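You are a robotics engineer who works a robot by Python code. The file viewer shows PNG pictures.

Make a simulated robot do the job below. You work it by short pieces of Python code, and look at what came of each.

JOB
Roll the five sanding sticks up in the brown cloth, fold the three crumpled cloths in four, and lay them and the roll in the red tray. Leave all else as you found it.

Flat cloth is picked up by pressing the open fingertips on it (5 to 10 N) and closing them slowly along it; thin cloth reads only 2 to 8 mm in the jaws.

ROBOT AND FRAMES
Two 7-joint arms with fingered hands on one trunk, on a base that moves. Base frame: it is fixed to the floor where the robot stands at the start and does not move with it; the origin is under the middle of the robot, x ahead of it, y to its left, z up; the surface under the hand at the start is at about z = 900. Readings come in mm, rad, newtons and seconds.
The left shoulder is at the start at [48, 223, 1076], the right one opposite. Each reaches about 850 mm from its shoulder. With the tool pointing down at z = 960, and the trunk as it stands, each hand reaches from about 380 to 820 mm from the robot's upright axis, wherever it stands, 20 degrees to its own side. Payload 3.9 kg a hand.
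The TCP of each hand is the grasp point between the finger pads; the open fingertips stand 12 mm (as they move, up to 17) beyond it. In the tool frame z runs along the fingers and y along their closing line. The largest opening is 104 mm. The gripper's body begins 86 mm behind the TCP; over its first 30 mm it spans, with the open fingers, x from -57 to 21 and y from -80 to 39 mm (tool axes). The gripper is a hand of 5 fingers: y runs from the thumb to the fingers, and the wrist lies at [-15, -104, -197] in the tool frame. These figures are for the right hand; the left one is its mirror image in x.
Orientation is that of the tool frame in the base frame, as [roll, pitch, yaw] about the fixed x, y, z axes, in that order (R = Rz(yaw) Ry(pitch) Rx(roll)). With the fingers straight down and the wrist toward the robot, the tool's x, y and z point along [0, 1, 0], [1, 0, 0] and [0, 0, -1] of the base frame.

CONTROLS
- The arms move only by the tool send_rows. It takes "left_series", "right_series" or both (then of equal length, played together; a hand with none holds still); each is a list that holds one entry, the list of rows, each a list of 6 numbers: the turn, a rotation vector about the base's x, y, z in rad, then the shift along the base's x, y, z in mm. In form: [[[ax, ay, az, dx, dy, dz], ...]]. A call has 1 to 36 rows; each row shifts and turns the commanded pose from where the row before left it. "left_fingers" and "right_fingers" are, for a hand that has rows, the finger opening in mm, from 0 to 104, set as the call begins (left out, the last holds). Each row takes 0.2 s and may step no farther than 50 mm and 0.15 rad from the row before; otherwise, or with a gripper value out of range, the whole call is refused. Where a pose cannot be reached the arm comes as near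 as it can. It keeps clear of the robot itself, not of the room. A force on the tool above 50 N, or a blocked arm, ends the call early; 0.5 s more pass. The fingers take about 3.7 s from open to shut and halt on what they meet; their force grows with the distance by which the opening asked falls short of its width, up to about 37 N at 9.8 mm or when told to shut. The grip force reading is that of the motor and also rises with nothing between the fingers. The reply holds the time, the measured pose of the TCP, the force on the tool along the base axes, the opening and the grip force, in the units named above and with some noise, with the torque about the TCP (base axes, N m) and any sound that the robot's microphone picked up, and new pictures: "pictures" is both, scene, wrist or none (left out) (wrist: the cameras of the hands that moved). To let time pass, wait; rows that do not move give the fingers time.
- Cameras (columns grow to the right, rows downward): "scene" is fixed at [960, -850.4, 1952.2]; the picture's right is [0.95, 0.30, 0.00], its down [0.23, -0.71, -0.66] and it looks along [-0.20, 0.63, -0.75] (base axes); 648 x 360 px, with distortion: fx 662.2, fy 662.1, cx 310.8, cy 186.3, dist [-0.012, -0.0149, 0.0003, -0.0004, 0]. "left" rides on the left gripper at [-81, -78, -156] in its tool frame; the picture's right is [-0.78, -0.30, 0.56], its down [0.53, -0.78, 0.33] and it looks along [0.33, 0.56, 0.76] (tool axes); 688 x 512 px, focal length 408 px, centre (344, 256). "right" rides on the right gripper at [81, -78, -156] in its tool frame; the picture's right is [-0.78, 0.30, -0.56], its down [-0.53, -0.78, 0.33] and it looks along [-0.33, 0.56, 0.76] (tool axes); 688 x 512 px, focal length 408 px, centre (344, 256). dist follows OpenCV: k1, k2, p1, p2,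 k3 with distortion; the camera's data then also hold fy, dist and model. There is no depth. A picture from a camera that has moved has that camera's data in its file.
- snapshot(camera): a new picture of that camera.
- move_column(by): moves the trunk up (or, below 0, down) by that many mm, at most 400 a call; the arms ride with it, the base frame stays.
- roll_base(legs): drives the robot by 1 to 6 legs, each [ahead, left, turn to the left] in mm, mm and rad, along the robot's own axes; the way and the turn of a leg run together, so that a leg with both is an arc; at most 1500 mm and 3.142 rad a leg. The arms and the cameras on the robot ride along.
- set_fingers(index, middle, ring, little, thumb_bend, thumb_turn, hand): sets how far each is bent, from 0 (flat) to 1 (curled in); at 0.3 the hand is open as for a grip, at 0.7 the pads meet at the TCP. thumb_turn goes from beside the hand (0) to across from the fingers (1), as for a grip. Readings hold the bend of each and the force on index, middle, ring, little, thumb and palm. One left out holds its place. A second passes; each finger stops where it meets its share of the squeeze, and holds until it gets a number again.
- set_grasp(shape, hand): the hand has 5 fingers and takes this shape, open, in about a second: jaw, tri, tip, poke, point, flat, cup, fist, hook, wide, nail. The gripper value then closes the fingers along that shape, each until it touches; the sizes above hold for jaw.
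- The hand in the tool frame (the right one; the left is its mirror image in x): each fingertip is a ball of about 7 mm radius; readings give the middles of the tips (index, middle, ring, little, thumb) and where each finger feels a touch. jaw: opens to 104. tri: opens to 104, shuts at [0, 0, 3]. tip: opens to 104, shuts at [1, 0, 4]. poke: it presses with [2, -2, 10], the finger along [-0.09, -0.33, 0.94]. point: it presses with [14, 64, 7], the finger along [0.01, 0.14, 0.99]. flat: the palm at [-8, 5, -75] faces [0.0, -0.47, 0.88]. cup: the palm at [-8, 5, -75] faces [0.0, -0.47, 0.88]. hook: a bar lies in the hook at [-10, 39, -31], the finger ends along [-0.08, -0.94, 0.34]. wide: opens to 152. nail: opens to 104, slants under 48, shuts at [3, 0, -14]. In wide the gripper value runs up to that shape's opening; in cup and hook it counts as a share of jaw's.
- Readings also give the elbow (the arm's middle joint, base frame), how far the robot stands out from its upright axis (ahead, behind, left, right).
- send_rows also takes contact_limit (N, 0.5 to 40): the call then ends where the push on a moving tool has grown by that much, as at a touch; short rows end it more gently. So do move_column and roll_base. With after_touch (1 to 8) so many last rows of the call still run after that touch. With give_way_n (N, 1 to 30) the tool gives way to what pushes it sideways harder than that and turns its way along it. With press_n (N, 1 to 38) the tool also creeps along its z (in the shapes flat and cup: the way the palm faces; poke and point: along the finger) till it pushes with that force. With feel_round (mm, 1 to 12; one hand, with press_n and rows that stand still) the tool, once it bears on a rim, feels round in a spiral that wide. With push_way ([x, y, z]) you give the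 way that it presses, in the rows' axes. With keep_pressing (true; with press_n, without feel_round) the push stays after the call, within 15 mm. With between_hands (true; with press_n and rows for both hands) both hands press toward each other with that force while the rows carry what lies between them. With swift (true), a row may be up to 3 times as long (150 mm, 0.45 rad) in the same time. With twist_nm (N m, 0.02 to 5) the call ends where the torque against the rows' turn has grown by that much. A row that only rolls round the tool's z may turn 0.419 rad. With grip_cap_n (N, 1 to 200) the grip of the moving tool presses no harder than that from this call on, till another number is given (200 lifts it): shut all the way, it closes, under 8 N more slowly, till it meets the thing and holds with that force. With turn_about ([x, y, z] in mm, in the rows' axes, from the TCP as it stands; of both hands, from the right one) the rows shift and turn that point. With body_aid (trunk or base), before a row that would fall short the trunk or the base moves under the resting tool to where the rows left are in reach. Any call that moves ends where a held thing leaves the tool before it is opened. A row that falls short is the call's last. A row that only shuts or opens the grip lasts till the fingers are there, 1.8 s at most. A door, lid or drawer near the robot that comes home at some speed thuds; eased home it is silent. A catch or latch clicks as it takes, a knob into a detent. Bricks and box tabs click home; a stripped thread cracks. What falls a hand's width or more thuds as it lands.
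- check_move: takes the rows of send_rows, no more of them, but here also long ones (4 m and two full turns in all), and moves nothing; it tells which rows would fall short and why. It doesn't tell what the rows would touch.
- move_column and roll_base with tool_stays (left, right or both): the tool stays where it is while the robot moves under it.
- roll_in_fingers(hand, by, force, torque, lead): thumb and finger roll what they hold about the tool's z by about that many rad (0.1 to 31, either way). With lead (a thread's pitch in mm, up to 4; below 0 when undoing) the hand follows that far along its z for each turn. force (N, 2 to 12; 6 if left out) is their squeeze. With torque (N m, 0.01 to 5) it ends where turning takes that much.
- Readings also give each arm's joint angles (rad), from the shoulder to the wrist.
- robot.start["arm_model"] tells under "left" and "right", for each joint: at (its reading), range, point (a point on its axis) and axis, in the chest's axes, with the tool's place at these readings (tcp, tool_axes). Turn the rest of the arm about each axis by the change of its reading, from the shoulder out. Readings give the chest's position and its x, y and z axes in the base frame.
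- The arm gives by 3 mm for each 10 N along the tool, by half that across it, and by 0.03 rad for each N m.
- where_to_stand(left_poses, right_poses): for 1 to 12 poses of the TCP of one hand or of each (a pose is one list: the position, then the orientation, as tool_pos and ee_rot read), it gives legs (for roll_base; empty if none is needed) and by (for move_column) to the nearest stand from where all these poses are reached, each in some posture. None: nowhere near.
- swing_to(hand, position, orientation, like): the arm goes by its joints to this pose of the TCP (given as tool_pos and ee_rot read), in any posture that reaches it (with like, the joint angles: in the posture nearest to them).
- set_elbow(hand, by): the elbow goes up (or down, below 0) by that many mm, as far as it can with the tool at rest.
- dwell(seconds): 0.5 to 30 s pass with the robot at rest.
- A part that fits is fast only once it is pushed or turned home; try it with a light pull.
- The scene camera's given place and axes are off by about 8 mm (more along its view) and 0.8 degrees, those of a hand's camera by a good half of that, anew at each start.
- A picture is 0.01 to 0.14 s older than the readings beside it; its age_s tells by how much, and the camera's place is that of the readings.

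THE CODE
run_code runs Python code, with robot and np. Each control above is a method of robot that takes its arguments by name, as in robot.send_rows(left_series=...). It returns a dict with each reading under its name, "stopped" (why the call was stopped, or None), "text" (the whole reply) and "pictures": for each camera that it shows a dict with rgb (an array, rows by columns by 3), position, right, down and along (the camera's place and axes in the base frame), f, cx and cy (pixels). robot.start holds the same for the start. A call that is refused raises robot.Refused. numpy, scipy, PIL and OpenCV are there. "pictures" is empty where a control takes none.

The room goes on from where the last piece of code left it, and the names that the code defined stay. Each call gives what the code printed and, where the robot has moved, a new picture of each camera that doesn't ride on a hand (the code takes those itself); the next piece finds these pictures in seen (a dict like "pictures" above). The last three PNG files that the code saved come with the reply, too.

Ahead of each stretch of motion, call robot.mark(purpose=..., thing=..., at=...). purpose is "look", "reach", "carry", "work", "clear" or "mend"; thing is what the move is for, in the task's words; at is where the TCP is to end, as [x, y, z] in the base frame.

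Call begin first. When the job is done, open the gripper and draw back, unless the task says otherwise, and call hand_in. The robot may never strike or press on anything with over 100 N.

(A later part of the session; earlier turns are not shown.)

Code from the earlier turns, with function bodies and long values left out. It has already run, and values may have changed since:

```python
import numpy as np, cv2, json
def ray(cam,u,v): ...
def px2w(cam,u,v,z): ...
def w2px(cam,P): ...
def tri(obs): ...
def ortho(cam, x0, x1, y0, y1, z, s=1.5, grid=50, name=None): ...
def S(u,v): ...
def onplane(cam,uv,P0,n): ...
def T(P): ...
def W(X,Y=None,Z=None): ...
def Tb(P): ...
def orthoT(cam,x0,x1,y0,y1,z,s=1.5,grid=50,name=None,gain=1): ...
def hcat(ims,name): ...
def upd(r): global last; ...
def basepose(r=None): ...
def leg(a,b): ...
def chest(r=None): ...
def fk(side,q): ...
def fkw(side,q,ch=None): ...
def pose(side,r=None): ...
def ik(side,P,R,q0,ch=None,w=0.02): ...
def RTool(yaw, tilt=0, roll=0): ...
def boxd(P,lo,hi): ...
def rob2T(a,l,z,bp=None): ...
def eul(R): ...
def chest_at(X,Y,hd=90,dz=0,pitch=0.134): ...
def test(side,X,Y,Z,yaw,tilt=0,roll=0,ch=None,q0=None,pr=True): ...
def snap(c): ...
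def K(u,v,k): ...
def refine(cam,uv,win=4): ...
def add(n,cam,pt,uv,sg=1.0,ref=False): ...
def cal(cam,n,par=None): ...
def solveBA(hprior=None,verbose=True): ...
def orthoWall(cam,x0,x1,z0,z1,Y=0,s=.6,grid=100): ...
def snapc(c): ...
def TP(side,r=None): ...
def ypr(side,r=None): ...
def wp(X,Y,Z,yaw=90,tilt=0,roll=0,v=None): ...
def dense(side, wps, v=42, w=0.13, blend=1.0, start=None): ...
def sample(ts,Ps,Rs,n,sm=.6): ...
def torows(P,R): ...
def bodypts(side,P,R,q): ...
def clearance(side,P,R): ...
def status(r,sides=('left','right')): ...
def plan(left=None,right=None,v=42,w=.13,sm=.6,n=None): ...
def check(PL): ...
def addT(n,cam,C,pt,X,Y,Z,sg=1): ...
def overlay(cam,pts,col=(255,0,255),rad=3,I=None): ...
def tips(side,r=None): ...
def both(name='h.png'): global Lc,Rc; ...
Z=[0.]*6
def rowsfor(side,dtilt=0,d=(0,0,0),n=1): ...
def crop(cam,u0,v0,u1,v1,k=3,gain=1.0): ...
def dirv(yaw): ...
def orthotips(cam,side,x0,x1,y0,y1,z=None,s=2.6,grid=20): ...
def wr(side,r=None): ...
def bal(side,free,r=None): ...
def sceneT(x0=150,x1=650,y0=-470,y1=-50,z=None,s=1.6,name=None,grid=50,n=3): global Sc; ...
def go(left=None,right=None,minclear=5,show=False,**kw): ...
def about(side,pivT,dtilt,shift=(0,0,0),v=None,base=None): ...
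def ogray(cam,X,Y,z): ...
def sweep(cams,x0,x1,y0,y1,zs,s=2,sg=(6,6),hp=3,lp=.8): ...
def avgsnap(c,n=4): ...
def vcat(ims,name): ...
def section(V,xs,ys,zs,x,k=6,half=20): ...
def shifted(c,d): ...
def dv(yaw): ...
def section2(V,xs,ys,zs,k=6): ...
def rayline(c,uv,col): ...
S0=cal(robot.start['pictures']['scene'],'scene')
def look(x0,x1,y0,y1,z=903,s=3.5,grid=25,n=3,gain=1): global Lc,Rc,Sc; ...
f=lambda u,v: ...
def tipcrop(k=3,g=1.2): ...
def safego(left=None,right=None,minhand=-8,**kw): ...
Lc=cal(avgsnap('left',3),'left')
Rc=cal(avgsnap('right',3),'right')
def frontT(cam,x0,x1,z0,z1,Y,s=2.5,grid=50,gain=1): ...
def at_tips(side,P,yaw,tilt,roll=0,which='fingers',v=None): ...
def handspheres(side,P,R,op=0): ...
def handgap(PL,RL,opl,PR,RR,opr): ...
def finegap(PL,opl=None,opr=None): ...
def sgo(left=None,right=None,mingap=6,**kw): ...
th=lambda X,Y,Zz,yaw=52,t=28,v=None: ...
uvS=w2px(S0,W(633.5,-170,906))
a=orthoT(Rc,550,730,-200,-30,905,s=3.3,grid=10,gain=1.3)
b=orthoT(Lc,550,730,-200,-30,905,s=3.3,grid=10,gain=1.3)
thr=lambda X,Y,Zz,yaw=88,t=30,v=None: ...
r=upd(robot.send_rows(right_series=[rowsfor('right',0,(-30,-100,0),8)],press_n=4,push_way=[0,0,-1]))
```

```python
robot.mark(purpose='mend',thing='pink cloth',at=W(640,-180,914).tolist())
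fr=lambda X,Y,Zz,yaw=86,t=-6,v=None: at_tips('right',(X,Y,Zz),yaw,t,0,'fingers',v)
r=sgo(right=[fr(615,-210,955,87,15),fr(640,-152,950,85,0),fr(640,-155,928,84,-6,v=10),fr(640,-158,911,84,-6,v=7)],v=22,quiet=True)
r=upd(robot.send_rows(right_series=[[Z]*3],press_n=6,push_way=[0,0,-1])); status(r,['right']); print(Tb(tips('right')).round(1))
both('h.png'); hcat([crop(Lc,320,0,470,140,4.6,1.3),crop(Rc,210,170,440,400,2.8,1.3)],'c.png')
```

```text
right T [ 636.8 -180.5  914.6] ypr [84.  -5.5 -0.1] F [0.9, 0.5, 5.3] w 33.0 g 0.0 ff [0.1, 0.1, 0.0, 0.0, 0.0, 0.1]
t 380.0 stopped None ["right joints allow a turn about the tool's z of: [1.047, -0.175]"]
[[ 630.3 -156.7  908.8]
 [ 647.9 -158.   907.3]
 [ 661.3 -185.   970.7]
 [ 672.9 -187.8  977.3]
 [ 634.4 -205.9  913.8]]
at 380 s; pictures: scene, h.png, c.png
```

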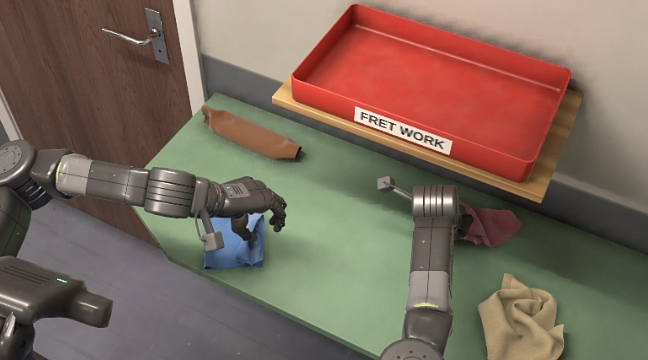

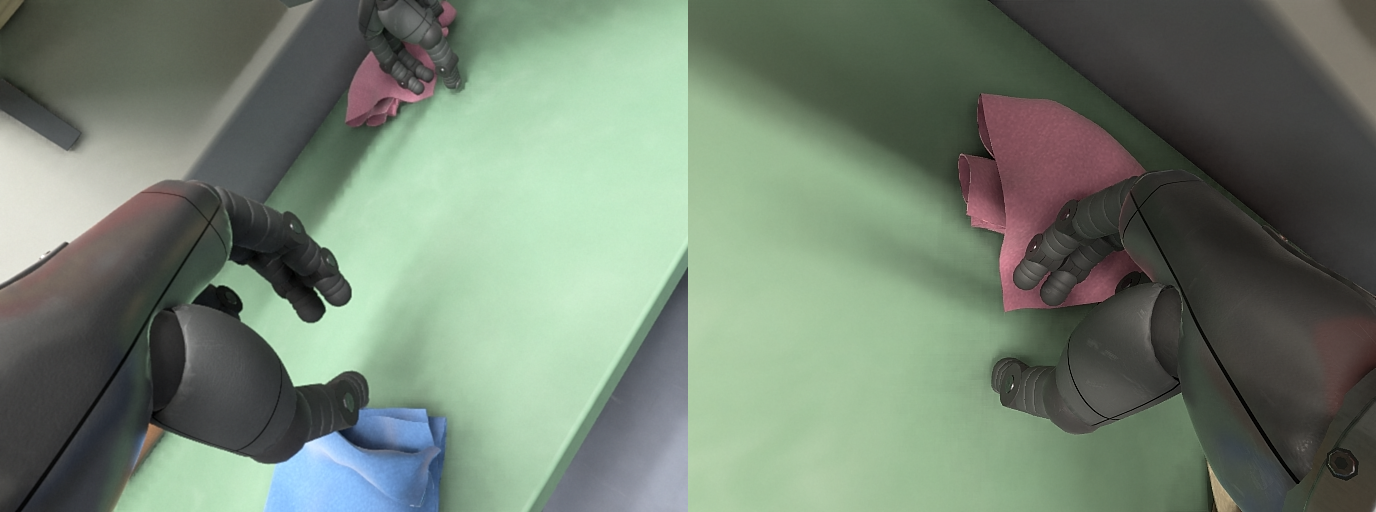

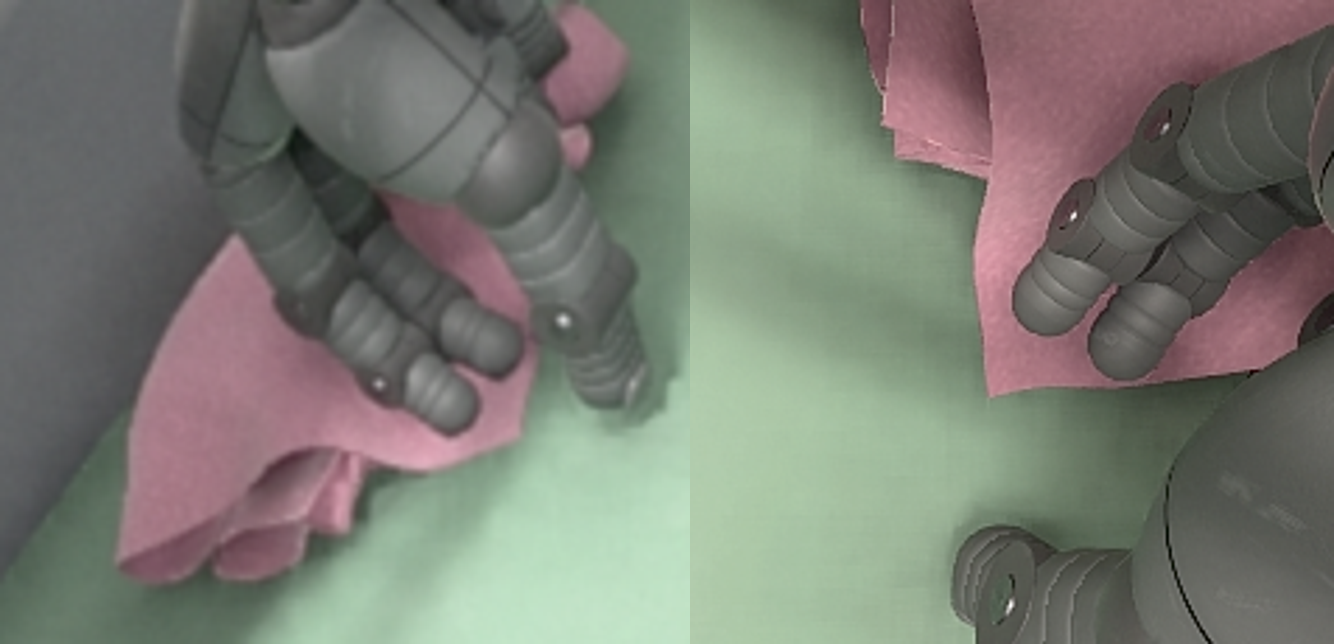

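```python
robot.mark(purpose='work',thing='pink cloth',at=W(600,-300,914).tolist())
r=upd(robot.send_rows(right_series=[rowsfor('right',0,(-35,-120,0),9)],press_n=6,push_way=[0,0,-1])); status(r,['right']); print(Tb(tips('right')).round(1))
look(500,780,-340,-100,z=903,s=2.5,gain=1.2); sceneT(480,850,-400,0,s=2.4,name='s.png')
```

```text
right T [ 601.7 -300.3  914.9] ypr [84.  -5.2  0.1] F [0.7, 1.7, 7.4] w 32.7 g 0.0 ff [0.0, 0.0, 0.0, 0.0, 0.1, 0.1]
t 382.3 stopped None ["right joints allow a turn about the tool's z of: [2.094, -0.524]"]
[[ 596.3 -276.1  908.8]
 [ 612.8 -277.8  907.7]
 [ 626.5 -305.1  970.9]
 [ 638.  -308.   977.4]
 [ 599.3 -325.6  914. ]]
at 382 s; pictures: scene, h.png, o.png, s.png
```

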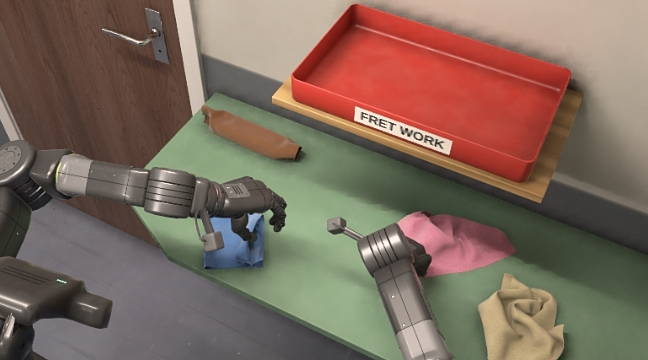

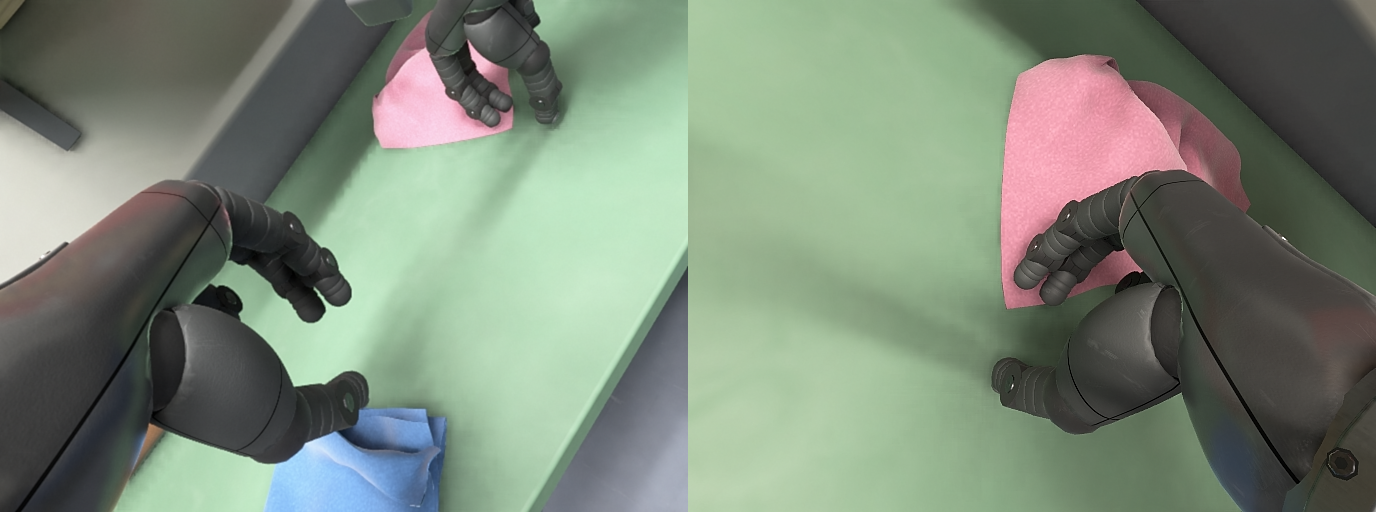

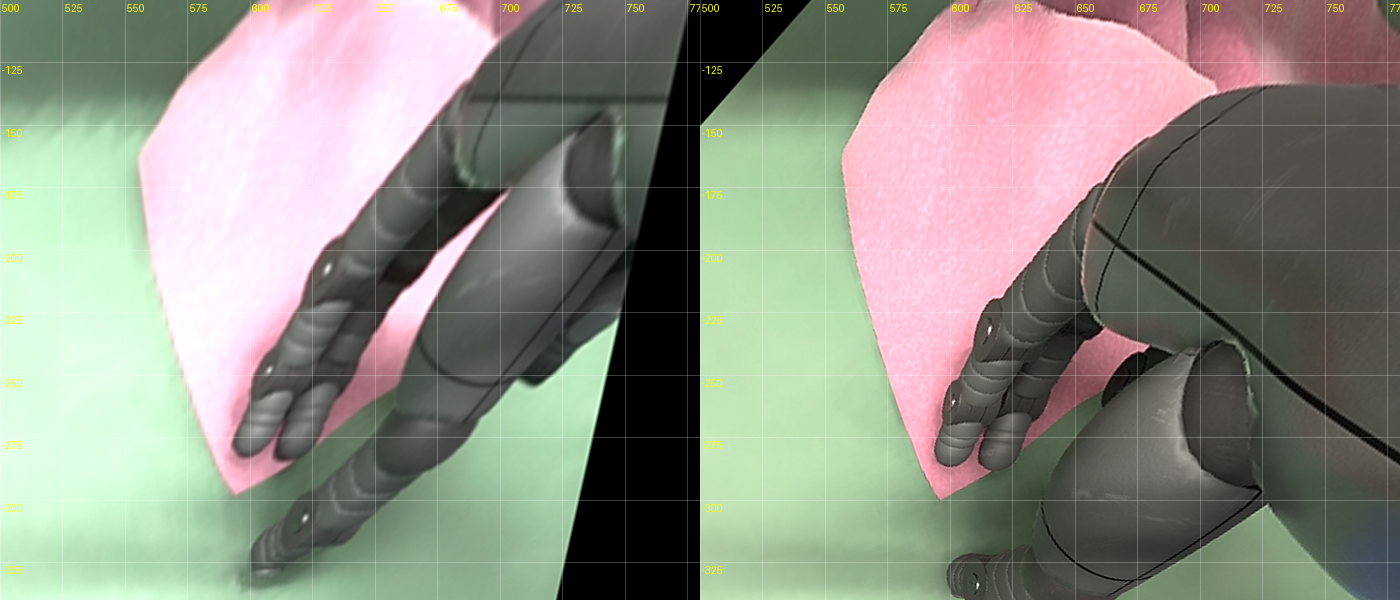

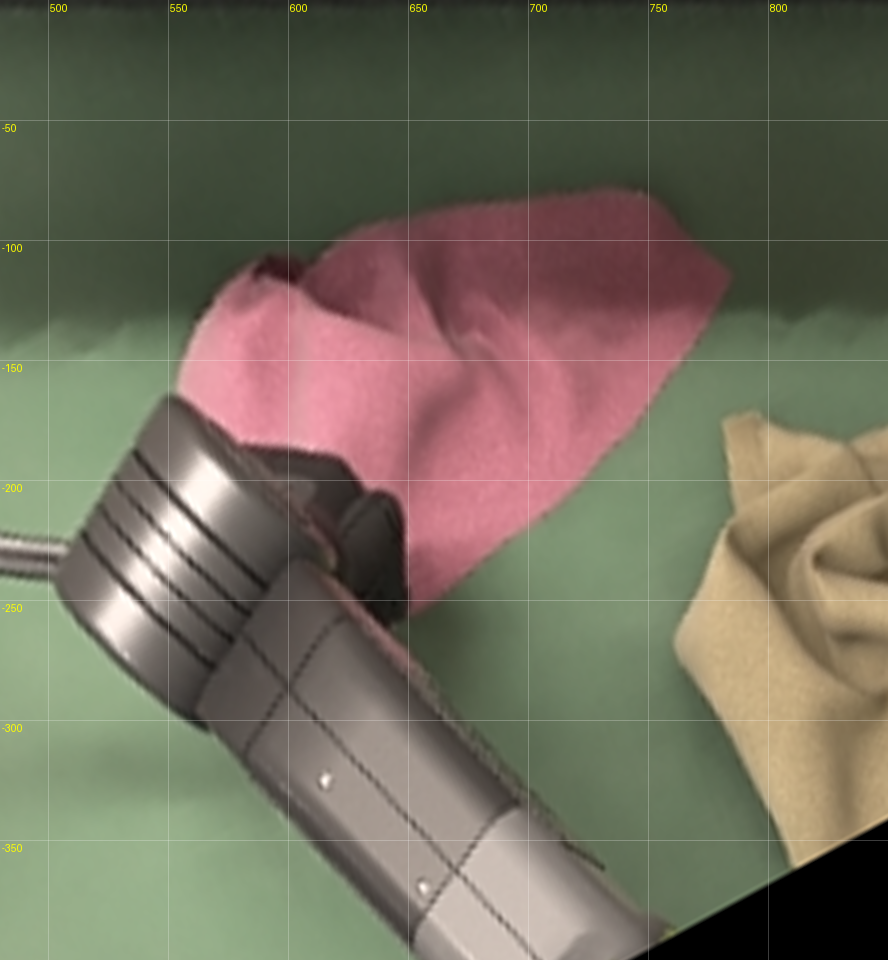

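```python
def rows_to(side,w,n):
    PL=plan(**{side:[w],('right' if side=='left' else 'left'):None},n=n,sm=.3); P,R=PL[side]; return torows(P,R),PL
p=TP('right'); rows,PL=rows_to('right',wp(p[0]-62,p[1]-50,p[2],74,-5.2,0),8)
print(finegap(PL))
assert finegap(PL)[0]>12
r=upd(robot.send_rows(right_series=[rows],press_n=6,push_way=[0,0,-1])); status(r,['right'])
robot.mark(purpose='reach',thing='pink cloth',at=W(545,-325,913).tolist())
p=TP('right')
r=sgo(right=[wp(p[0]+3,p[1],950,76,-2,0),wp(690,-330,1000,98,8,0)],left=[wp(400,-375,1010,65,10,0),wp(490,-372,985,82,4,0)],lf=34,v=28)
look(470,780,-380,-100,z=903,s=2.3); sceneT(450,850,-420,0,s=2.3,name='s.png')
```

```text
(21.7, (np.int64(6), np.int64(14)), 8)
right T [ 540.2 -349.9  914.3] ypr [74.  -5.7 -0.1] F [1.7, 0.7, 7.1] w 34.0 g 0.0 ff [0.0, 0.0, 0.1, 0.0, 0.0, 0.0]
t 384.2 stopped None ["right joints allow a turn about the tool's z of: [2.269, -0.873]"]
left T [ 490.3 -371.5  985.1] ypr [82.   4.1 -0.1] F [-1.0, 0.5, -0.4] w 33.4 g 0.1 ff [0.0, 0.0, 0.0, 0.0, 0.1, 0.1]
right T [ 690.2 -331.   995.9] ypr [97.9  7.7  0.1] F [0.3, 0.5, -0.2] w 34.0 g 0.1 ff [0.0, 0.1, 0.1, 0.1, 0.0, 0.1]
t 386.7 stopped None ["left joints allow a turn about the tool's z of: [0.873, -0.873]", "right joints allow a turn about the tool's z of: [3.142, -0.175]"]
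at 387 s; pictures: scene, h.png, o.png, s.png
```

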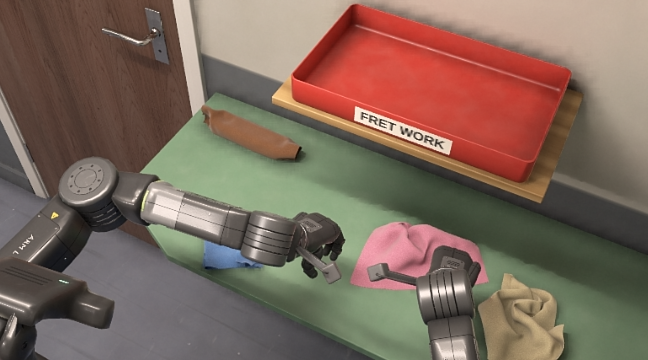

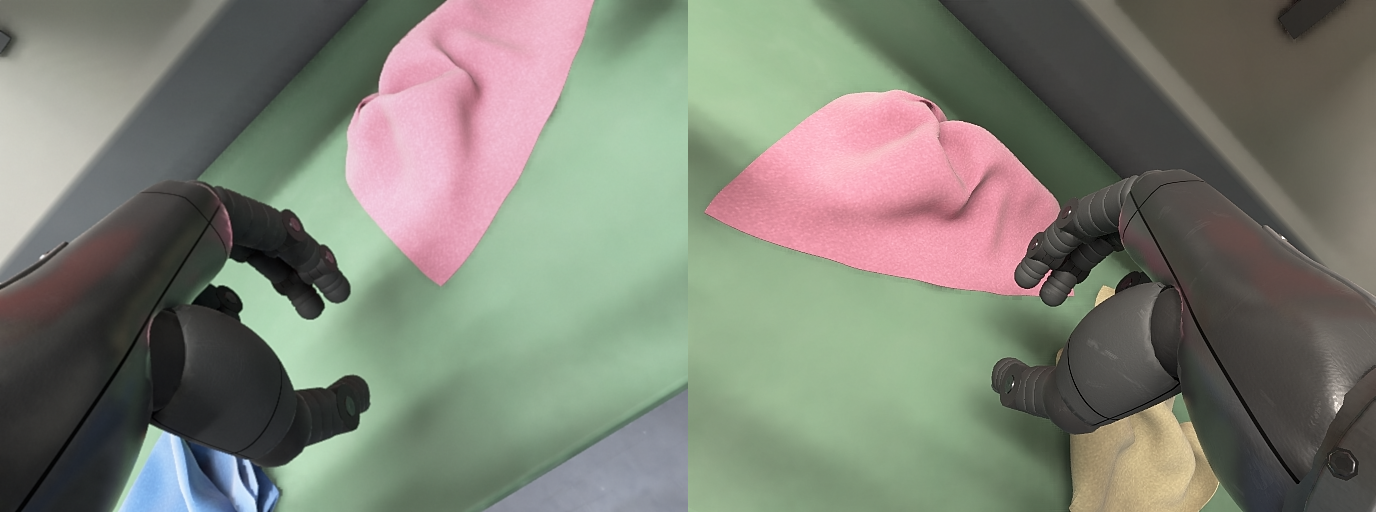

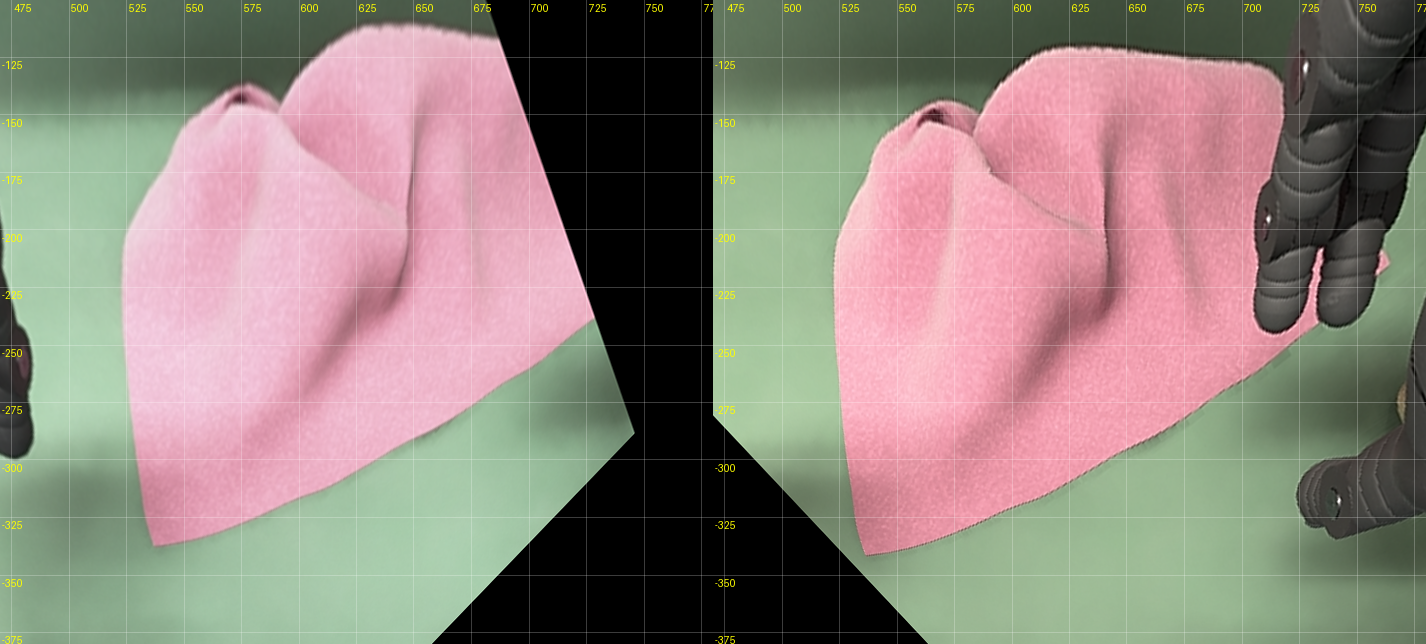

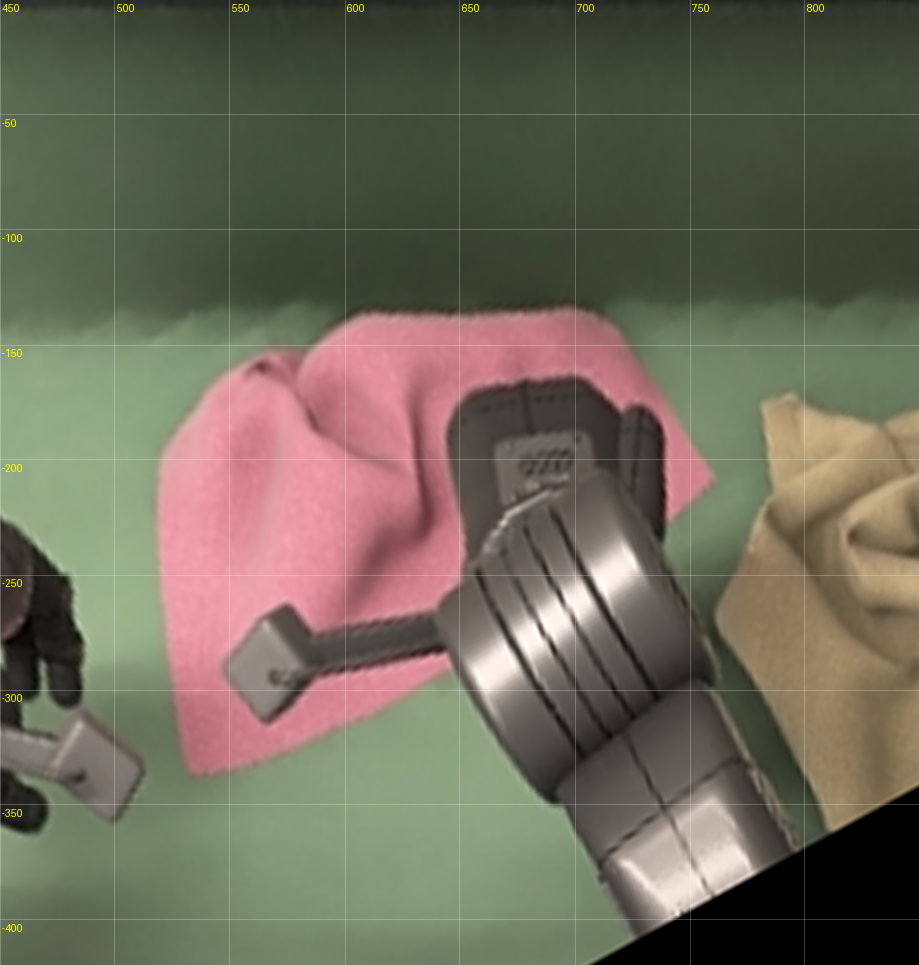

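```python
for y in (100,105,110): test('right',732,-203,913,y)
def seat(side,thumb,yaw,op,z=916,roll=0,v=None):
    c=np.array([*thumb,0])+dv(yaw)*(op/2+7.3); return wp(c[0],c[1],z,yaw,0,roll,v)
L=[seat('left',(546,-333),90,34,950),seat('left',(547.5,-331),92,34)]
R_=[wp(715,-255,960,101,6,0),seat('right',(738,-226),105,34,940),seat('right',(738,-224.5),105,34,v=12)]
r=sgo(left=L,right=R_,v=22,quiet=True)
r=upd(robot.send_rows(left_series=[[Z]*3],right_series=[[Z]*3],press_n=7)); status(r)
both('h.png'); tipcrop()
print(Tb(tips('left')).round(1),Tb(tips('right')).round(1))
```

```text
right (732, -203, 913, 100, 0, 0) [ 1.85  0.85 -1.75  1.09 -1.57  0.89 -2.99] err 7.1 0.072 elbow [ 798. -615. 1110.] wrist [ 749. -316. 1107.]
right (732, -203, 913, 105, 0, 0) [ 1.88  0.87 -1.81  1.15 -1.57  0.84 -2.99] err 12.6 0.132 elbow [ 803. -620. 1115.] wrist [ 744. -323. 1104.]
right (732, -203, 913, 110, 0, 0) [ 1.92  0.88 -1.88  1.2  -1.57  0.79 -2.99] err 17.8 0.192 elbow [ 806. -625. 1122.] wrist [ 740. -330. 1101.]
Traceback (most recent call last):
  File "code142", line 6, in <module>
    r=sgo(left=L,right=R_,v=22,quiet=True)
  File "code134", line 12, in sgo
    if e>8: raise RuntimeError(('unreachable',s,e,q.round(2)))
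            ^^^^^^^^^^^^^^^^^^^^^^^^^^^^^^^^^^^^^^^^^^^^^^^^^^
RuntimeError: ('unreachable', 'right', np.float64(40.2), array([ 1.89,  0.86, -1.81,  1.14, -1.57,  0.85, -2.99]))
at 387 s; pictures: none, as the robot has not moved
```

```python
r=sgo(left=L,v=22,quiet=True)
r=upd(robot.send_rows(left_series=[[Z]*3],press_n=7)); status(r,['left']); print(Tb(tips('left')).round(1))
both('h0.png')
r=upd(robot.send_rows(left_series=[rowsfor('left',0,-14*dv(92),7)],left_fingers=0,press_n=7,grip_cap_n=20)); status(r,['left'])
robot.mark(purpose='work',thing='pink cloth',at=W(440,-395,935).tolist())
r=sgo(left=[wp(540,-328,935,90,0,0),wp(450,-395,938,84,0,-4)],v=18)
look(430,780,-420,-130,z=903,s=1.95); sceneT(400,850,-450,-50,s=2.3,name='s.png')
```

```text
Traceback (most recent call last):
  File "code143", line 1, in <module>
    r=sgo(left=L,v=22,quiet=True)
  File "code134", line 19, in sgo
    if d[0]<0 or g[0]<mingap: raise RuntimeError(('hands too close',d,g))
                              ^^^^^^^^^^^^^^^^^^^^^^^^^^^^^^^^^^^^^^^^^^^
RuntimeError: ('hands too close', (80, 'fore25', 'cam', 5), (-4.3, (np.int64(14), np.int64(14)), 3))
at 387 s; pictures: none, as the robot has not moved
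```

```python
r=sgo(left=L,right=[wp(712,-315,990,96,8,8)],v=22,quiet=True)
r=upd(robot.send_rows(left_series=[[Z]*3],press_n=7)); status(r,['left']); print(Tb(tips('left')).round(1))
both('h0.png')
r=upd(robot.send_rows(left_series=[rowsfor('left',0,-14*dv(92),7)],left_fingers=0,press_n=7,grip_cap_n=20)); status(r,['left'])
robot.mark(purpose='work',thing='pink cloth',at=W(440,-395,935).tolist())
r=sgo(left=[wp(540,-328,935,90,0,0),wp(450,-395,938,84,0,-4)],v=18)
look(430,780,-420,-130,z=903,s=1.95); sceneT(400,850,-450,-50,s=2.3,name='s.png')
```

```text
Traceback (most recent call last):
  File "code144", line 1, in <module>
    r=sgo(left=L,right=[wp(712,-315,990,96,8,8)],v=22,quiet=True)
  File "code134", line 19, in sgo
    if d[0]<0 or g[0]<mingap: raise RuntimeError(('hands too close',d,g))
                              ^^^^^^^^^^^^^^^^^^^^^^^^^^^^^^^^^^^^^^^^^^^
RuntimeError: ('hands too close', (119, 'fore25', 'cam', 5), (4.8, (np.int64(14), np.int64(14)), 3))
at 387 s; pictures: none, as the robot has not moved
```

```python
r=sgo(left=L,right=[wp(718,-312,990,96,8,14)],v=22,quiet=True)
r=upd(robot.send_rows(left_series=[[Z]*3],press_n=7)); status(r,['left']); print(Tb(tips('left')).round(1))
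both('h0.png')
r=upd(robot.send_rows(left_series=[rowsfor('left',0,-14*dv(92),7)],left_fingers=0,press_n=7,grip_cap_n=20)); status(r,['left'])
robot.mark(purpose='work',thing='pink cloth',at=W(440,-395,935).tolist())
r=sgo(left=[wp(540,-328,935,90,0,0),wp(450,-395,938,84,0,-4)],v=18)
look(430,780,-420,-130,z=903,s=1.95); sceneT(400,850,-450,-50,s=2.3,name='s.png')
```

```text
left T [ 546.3 -306.8  912.1] ypr [91.9  0.1  0.1] F [-0.8, 1.2, 7.6] w 34.5 g 0.0 ff [0.1, 0.0, 0.0, 0.1, 1.6, 0.0]
t 389.7 stopped None ["left joints allow a turn about the tool's z of: [0.873, 0.0]"]
[[ 554.2 -282.9  908.4]
 [ 535.8 -283.2  909.3]
 [ 521.7 -314.9  968.4]
 [ 510.3 -316.2  974. ]
 [ 547.3 -332.2  909.1]]
left T [ 546.3 -319.6  913.3] ypr [92.   0.2  0.1] F [-0.6, 2.7, 10.0] w 0.0 g 3.7 ff [0.0, 0.1, 0.0, 0.1, 1.7, 0.1]
t 391.6 stopped None ["left joints allow a turn about the tool's z of: [0.873, 0.0]"]
left T [ 450.7 -396.9  932.8] ypr [84.1 -0.2 -4. ] F [-0.5, 0.6, -0.6] w 0.0 g 20.0 ff [0.0, 0.0, 0.0, 0.0, 0.0, 0.0]
t 394.8 stopped None ["left joints allow a turn about the tool's z of: [1.047, -1.396]"]
at 395 s; pictures: scene, h.png, o.png, s.png
```

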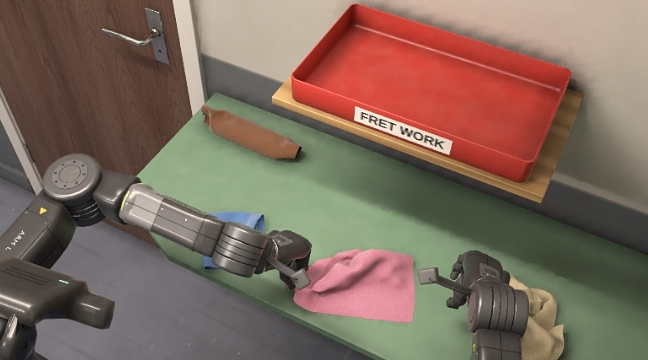

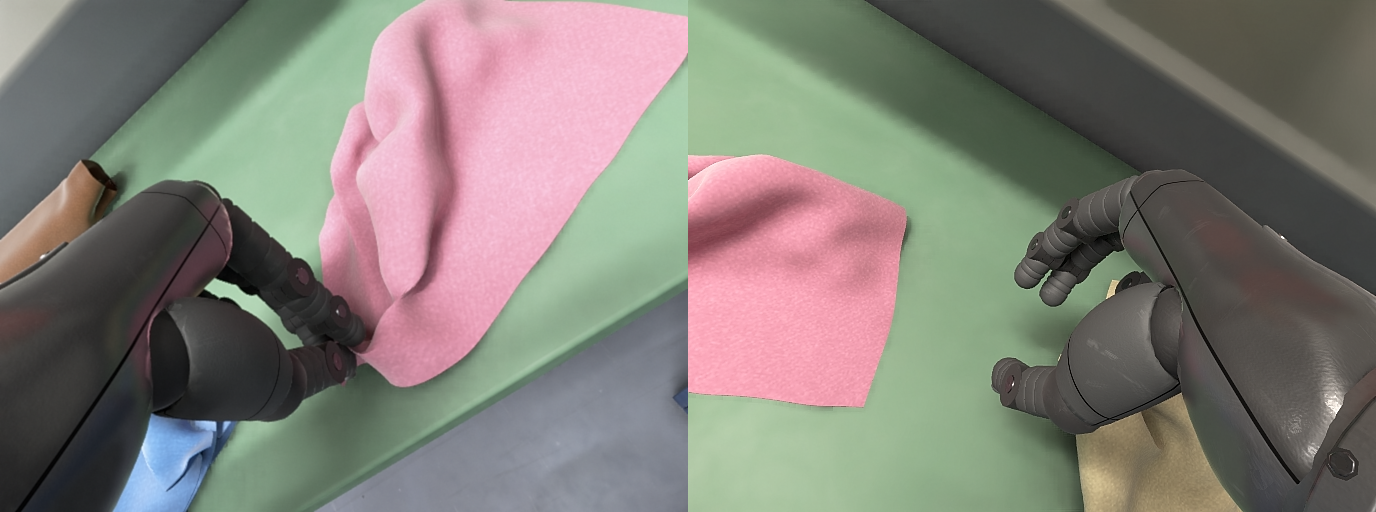

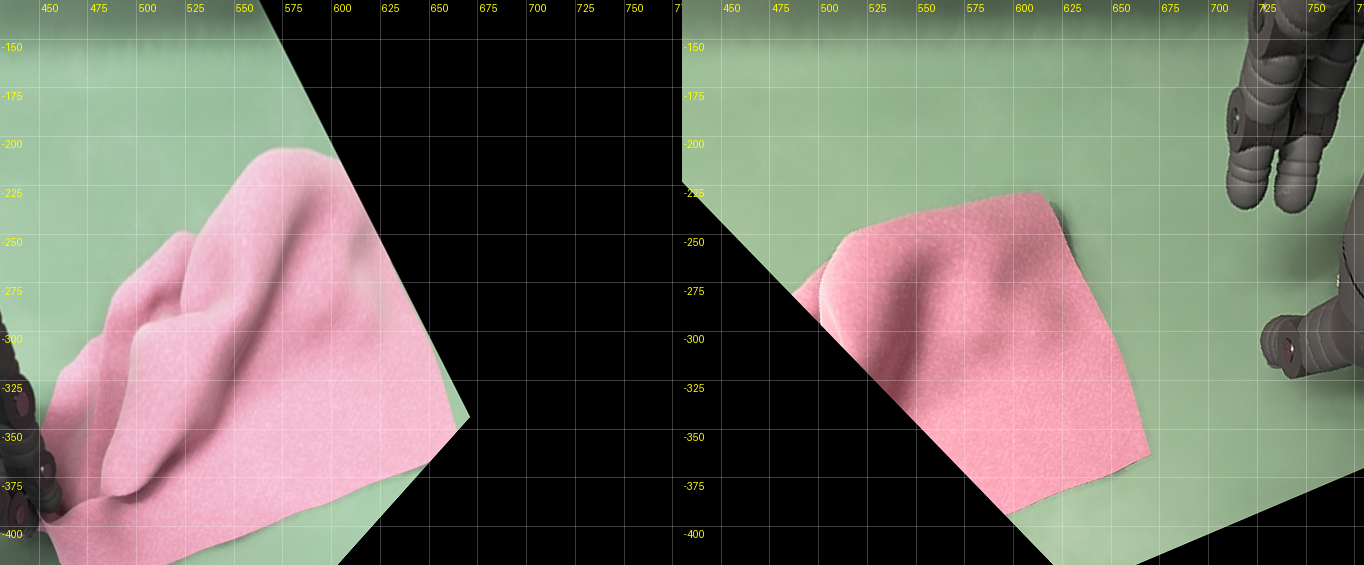

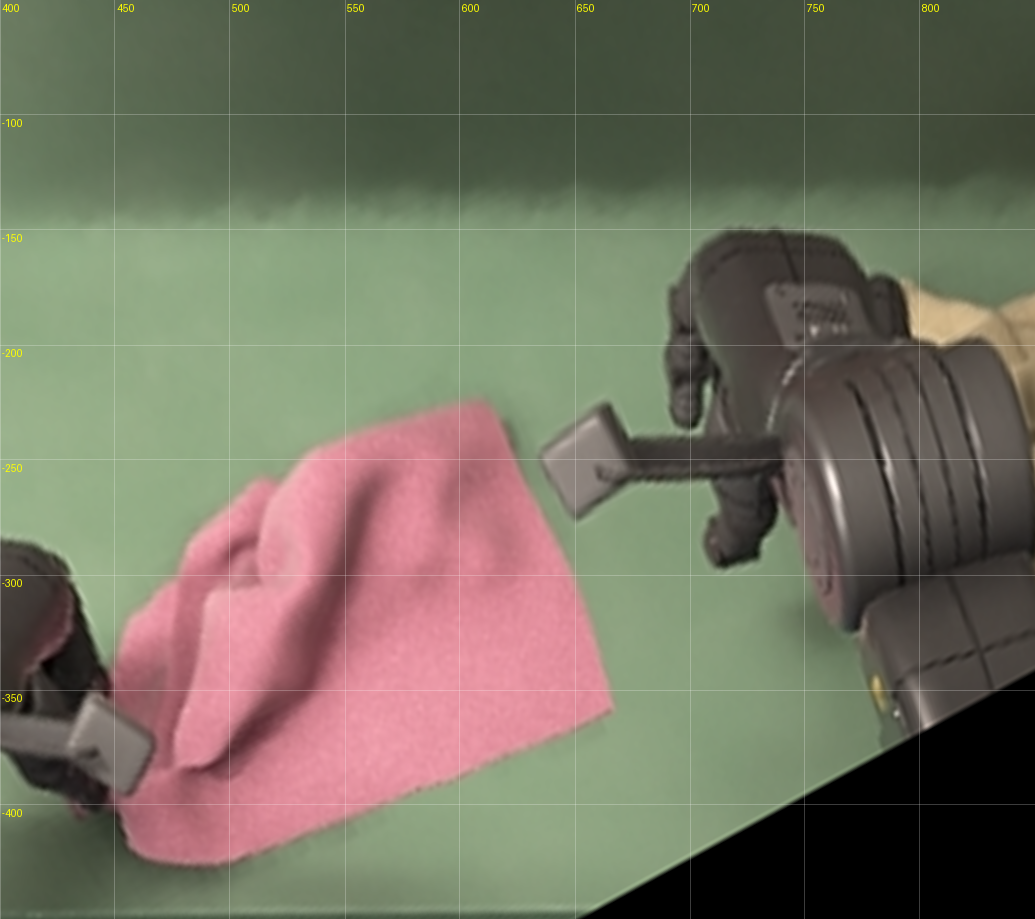

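```python
robot.mark(purpose='reach',thing='pink cloth',at=W(647,-338,913).tolist())
R_=[seat('right',(660,-358),104,34,955,roll=4),seat('right',(653.5,-360.5),106,34,v=14)]
r=sgo(right=R_,v=24,quiet=True)
r=upd(robot.send_rows(right_series=[[Z]*3],press_n=7)); status(r,['right']); print(Tb(tips('right')).round(1))
both('h0.png'); tipcrop()
r=upd(robot.send_rows(right_series=[rowsfor('right',0,-14*dv(106),8)],right_fingers=0,press_n=7,grip_cap_n=20)); status(r,['right'])
robot.mark(purpose='work',thing='pink cloth',at=W(640,-480,1150).tolist())
r=sgo(left=[wp(440,-400,965,84,2,-8)],right=[wp(648,-365,960,102,2,5)],v=16)
both('h.png')
```

```text
right T [ 646.5 -337.4  912.3] ypr [106.1   0.3   0.2] F [0.3, 0.1, 7.1] w 34.4 g 0.2 ff [0.0, 0.0, 0.1, 0.0, 6.5, 0.0]
t 397.6 stopped None ["right joints allow a turn about the tool's z of: [5.934, -0.175]"]
[[ 630.4 -317.   908.4]
 [ 648.1 -311.8  907.4]
 [ 672.8 -337.8  967.8]
 [ 684.7 -336.6  974.1]
 [ 653.8 -361.6  909. ]]
right T [ 649.8 -349.5  912.8] ypr [106.3   0.5  -0. ] F [-1.2, -0.2, 7.2] w 0.0 g 20.1 ff [0.1, 0.0, 0.0, 0.0, 0.9, 0.1]
t 399.7 stopped None ["right joints allow a turn about the tool's z of: [5.934, -0.175]"]
left T [ 440.7 -400.2  965.5] ypr [83.9  2.  -8. ] F [-0.4, 0.1, -0.8] w 0.0 g 20.1 ff [0.0, 0.0, 0.1, 0.1, 0.0, 0.0]
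right T [ 649.4 -365.6  955.5] ypr [102.    1.4   4.7] F [0.3, -0.1, -0.1] w 0.0 g 19.4 ff [0.0, 0.0, 0.0, 0.0, 0.1, 0.1]
t 401.8 stopped None ["left joints allow a turn about the tool's z of: [1.047, -1.745]", "right joints allow a turn about the tool's z of: [5.934, -0.175]"]
at 402 s; pictures: scene, h0.png, c.png, h.png
```

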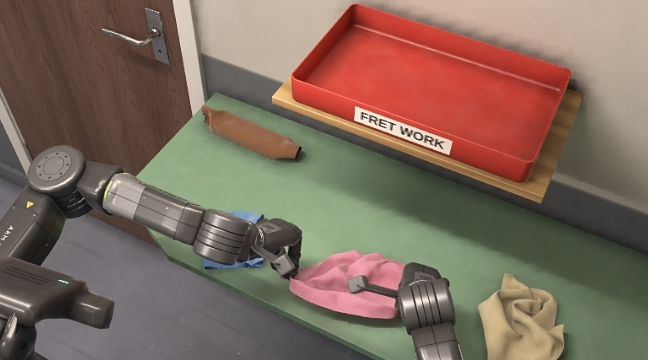

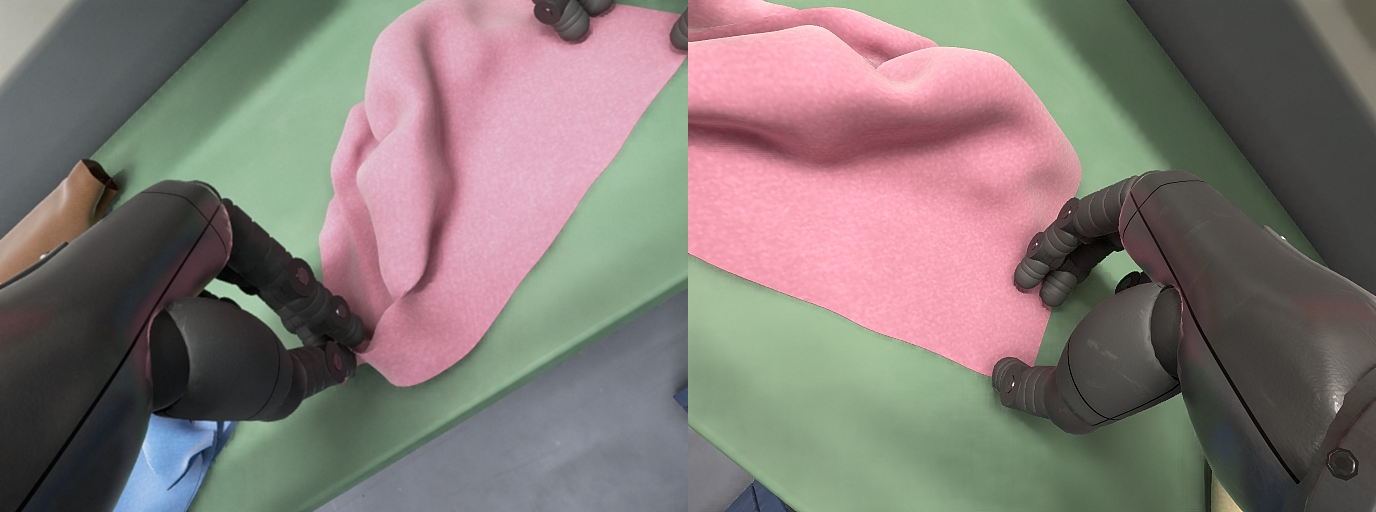

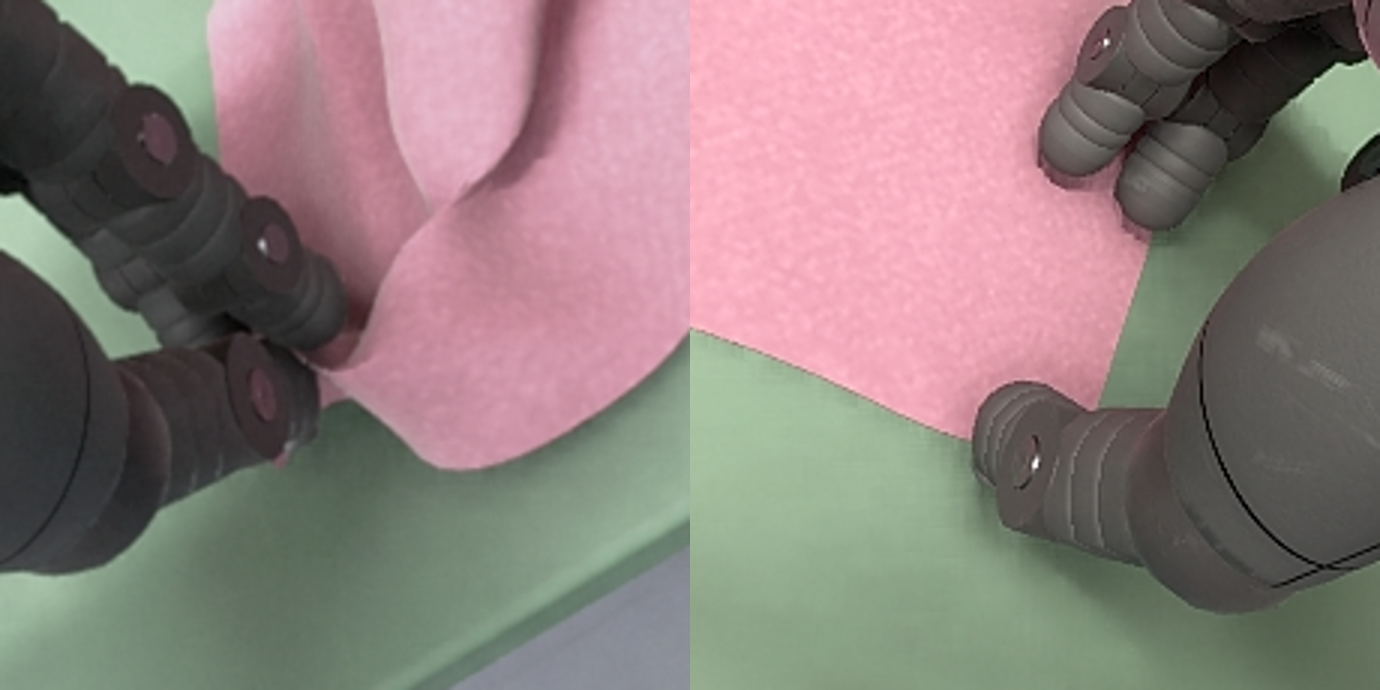

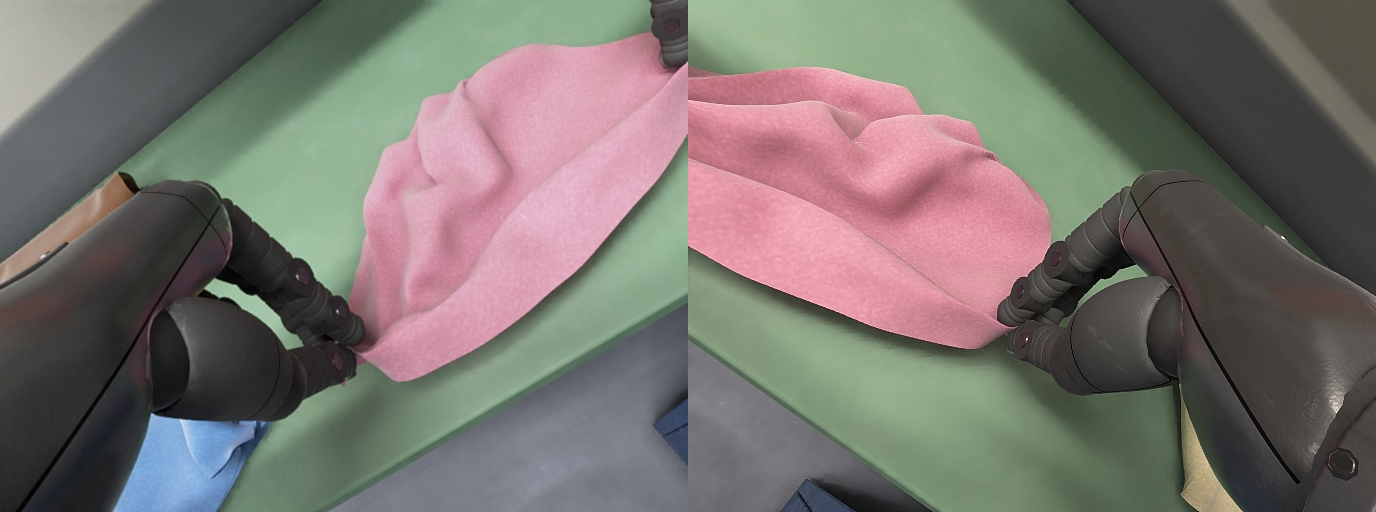

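```python
L=[wp(425,-440,1070,88,12,-10),wp(415,-470,1170,90,26,-10)]; R_=[wp(647,-425,1070,96,12,6),wp(644,-470,1170,92,26,8)]
go(left=L,right=R_,v=28,dry=True)
for Y,Zz,t in ((-470,1170,26),(-495,1090,12),(-492,990,0),(-468,945,0),(-420,934,4),(-200,934,10),(-300,992,0),(-400,917,-16)):
    test('left',415,Y,Zz,90,t,-10); test('right',645,Y,Zz,91,t,6)
```

```text
left rows 11 near {} ikerr 0.0 q [ 2.24  0.18 -1.28  1.97 -2.06  1.78 -1.42]
right rows 11 near {'can': (36, 'elbow', 11), 'wallbox': (20, 'elbow', 11)} ikerr 0.0 q [ 2.18  1.43 -1.19  2.21 -1.67  1.33 -2.32]
hands apart (52, 'cam', 'cam', 0)
every row is in reach
left fingertips at the last pose, as now bent (base frame): [[701.0, -289.0, 1168.0], [685.0, -283.0, 1166.0], [651.0, -313.0, 1222.0], [638.0, -312.0, 1224.0], [690.0, -296.0, 1162.0]]
right fingertips at the last pose, as now bent (base frame): [[908.0, -330.0, 1168.0], [925.0, -331.0, 1166.0], [947.0, -369.0, 1223.0], [958.0, -373.0, 1225.0], [917.0, -339.0, 1164.0]]
left (415, -470, 1170, 90, 26, -10) [ 2.23  0.18 -1.28  1.97 -2.06  1.78 -1.42] err 0.0 0.0 elbow [  78. -565. 1250.] wrist [ 366. -648. 1296.]
right (645, -470, 1170, 91, 26, 6) [ 2.18  1.41 -1.18  2.22 -1.71  1.38 -2.3 ] err 0.0 0.0 elbow [ 885. -785. 1118.] wrist [ 684. -649. 1299.]
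left (415, -495, 1090, 90, 12, -10) [ 2.11  0.18 -1.3   2.03 -1.93  1.78 -1.31] err 0.0 0.0 elbow [  80. -546. 1215.] wrist [ 366. -637. 1256.]
right (645, -495, 1090, 91, 12, 6) [ 2.1   1.47 -1.24  2.29 -1.62  1.44 -2.28] err 0.0 0.0 elbow [ 888. -799. 1105.] wrist [ 683. -637. 1259.]
left (415, -492, 990, 90, 0, -10) [ 1.92  0.2  -1.41  2.04 -1.96  1.68 -1.28] err 0.0 0.0 elbow [  73. -526. 1152.] wrist [ 366. -597. 1182.]
right (645, -492, 990, 91, 0, 6) [ 1.93  1.48 -1.39  2.3  -1.69  1.35 -2.28] err 0.0 0.0 elbow [ 889. -798. 1093.] wrist [ 682. -596. 1185.]
left (415, -468, 945, 90, 0, -10) [ 1.82  0.22 -1.49  2.01 -2.09  1.61 -1.31] err 0.0 0.0 elbow [  68. -521. 1120.] wrist [ 366. -573. 1137.]
right (645, -468, 945, 91, 0, 6) [ 1.83  1.46 -1.48  2.27 -1.83  1.22 -2.26] err 0.0 0.0 elbow [ 888. -789. 1088.] wrist [ 682. -572. 1140.]
left (415, -420, 934, 90, 4, -10) [ 1.79  0.23 -1.54  1.92 -2.2   1.53 -1.39] err 0.0 0.0 elbow [  63. -521. 1109.] wrist [ 366. -538. 1118.]
right (645, -420, 934, 91, 4, 6) [ 1.78  1.38 -1.5   2.17 -1.94  1.11 -2.25] err 0.0 0.0 elbow [ 882. -763. 1086.] wrist [ 683. -537. 1121.]
left (415, -200, 934, 90, 10, -10) [ 1.75  0.05 -1.57  1.06 -2.2   1.06 -1.92] err 0.0 0.0 elbow [ 121. -515. 1095.] wrist [ 366. -336. 1104.]
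right (645, -200, 934, 91, 10, 6) [ 1.73  0.86 -1.52  1.32 -1.89  0.87 -2.56] err 0.0 0.0 elbow [ 800. -615. 1085.] wrist [ 683. -336. 1108.]
left (415, -300, 992, 90, 0, -10) [ 1.85  0.15 -1.45  1.37 -2.02  1.38 -1.83] err 0.0 0.0 elbow [  91. -520. 1131.] wrist [ 366. -405. 1184.]
right (645, -300, 992, 91, 0, 6) [ 1.89  1.01 -1.49  1.6  -1.75  1.21 -2.5 ] err 0.0 0.0 elbow [ 832. -657. 1115.] wrist [ 682. -404. 1187.]
left (415, -400, 917, 90, -16, -10) [ 1.74  0.2  -1.45  1.59 -1.88  1.49 -1.67] err 0.0 0.0 elbow [  73. -518. 1093.] wrist [ 366. -448. 1130.]
right (645, -400, 917, 91, -16, 6) [ 1.82  1.15 -1.55  1.82 -1.65  1.34 -2.42] err 0.0 0.0 elbow [ 855. -692. 1097.] wrist [ 681. -446. 1133.]
at 402 s; pictures: scene
```

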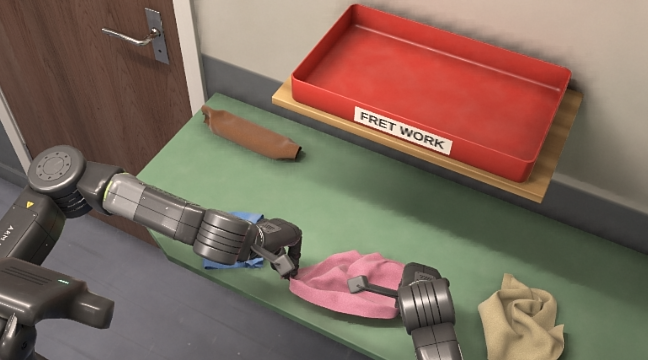

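```python
r=sgo(left=L,right=R_,v=28)
both('h.png'); Sc=snapc('scene'); crop(Sc,200,170,480,360,4).save('c.png')
hcat([frontT(c,370,690,850,1200,-470,2,gain=1.4) for c in (Lc,Rc)],'o.png')
```

```text
left T [ 415.9 -470.1 1169.8] ypr [90.  26.  -9.9] F [1.1, 0.5, -0.8] w 0.0 g 20.0 ff [0.1, 0.0, 0.0, 0.0, 0.1, 0.0]
right T [ 644.  -470.8 1170.5] ypr [92.  26.3  8.2] F [-2.2, 0.6, -0.4] w 0.0 g 20.1 ff [0.1, 0.0, 0.0, 0.1, 0.1, 0.0]
t 404.3 stopped None ["left joints allow a turn about the tool's z of: [1.222, -4.887]", "right joints allow a turn about the tool's z of: [5.585, -0.349]"]
at 406 s; pictures: scene, h.png, c.png, o.png
```

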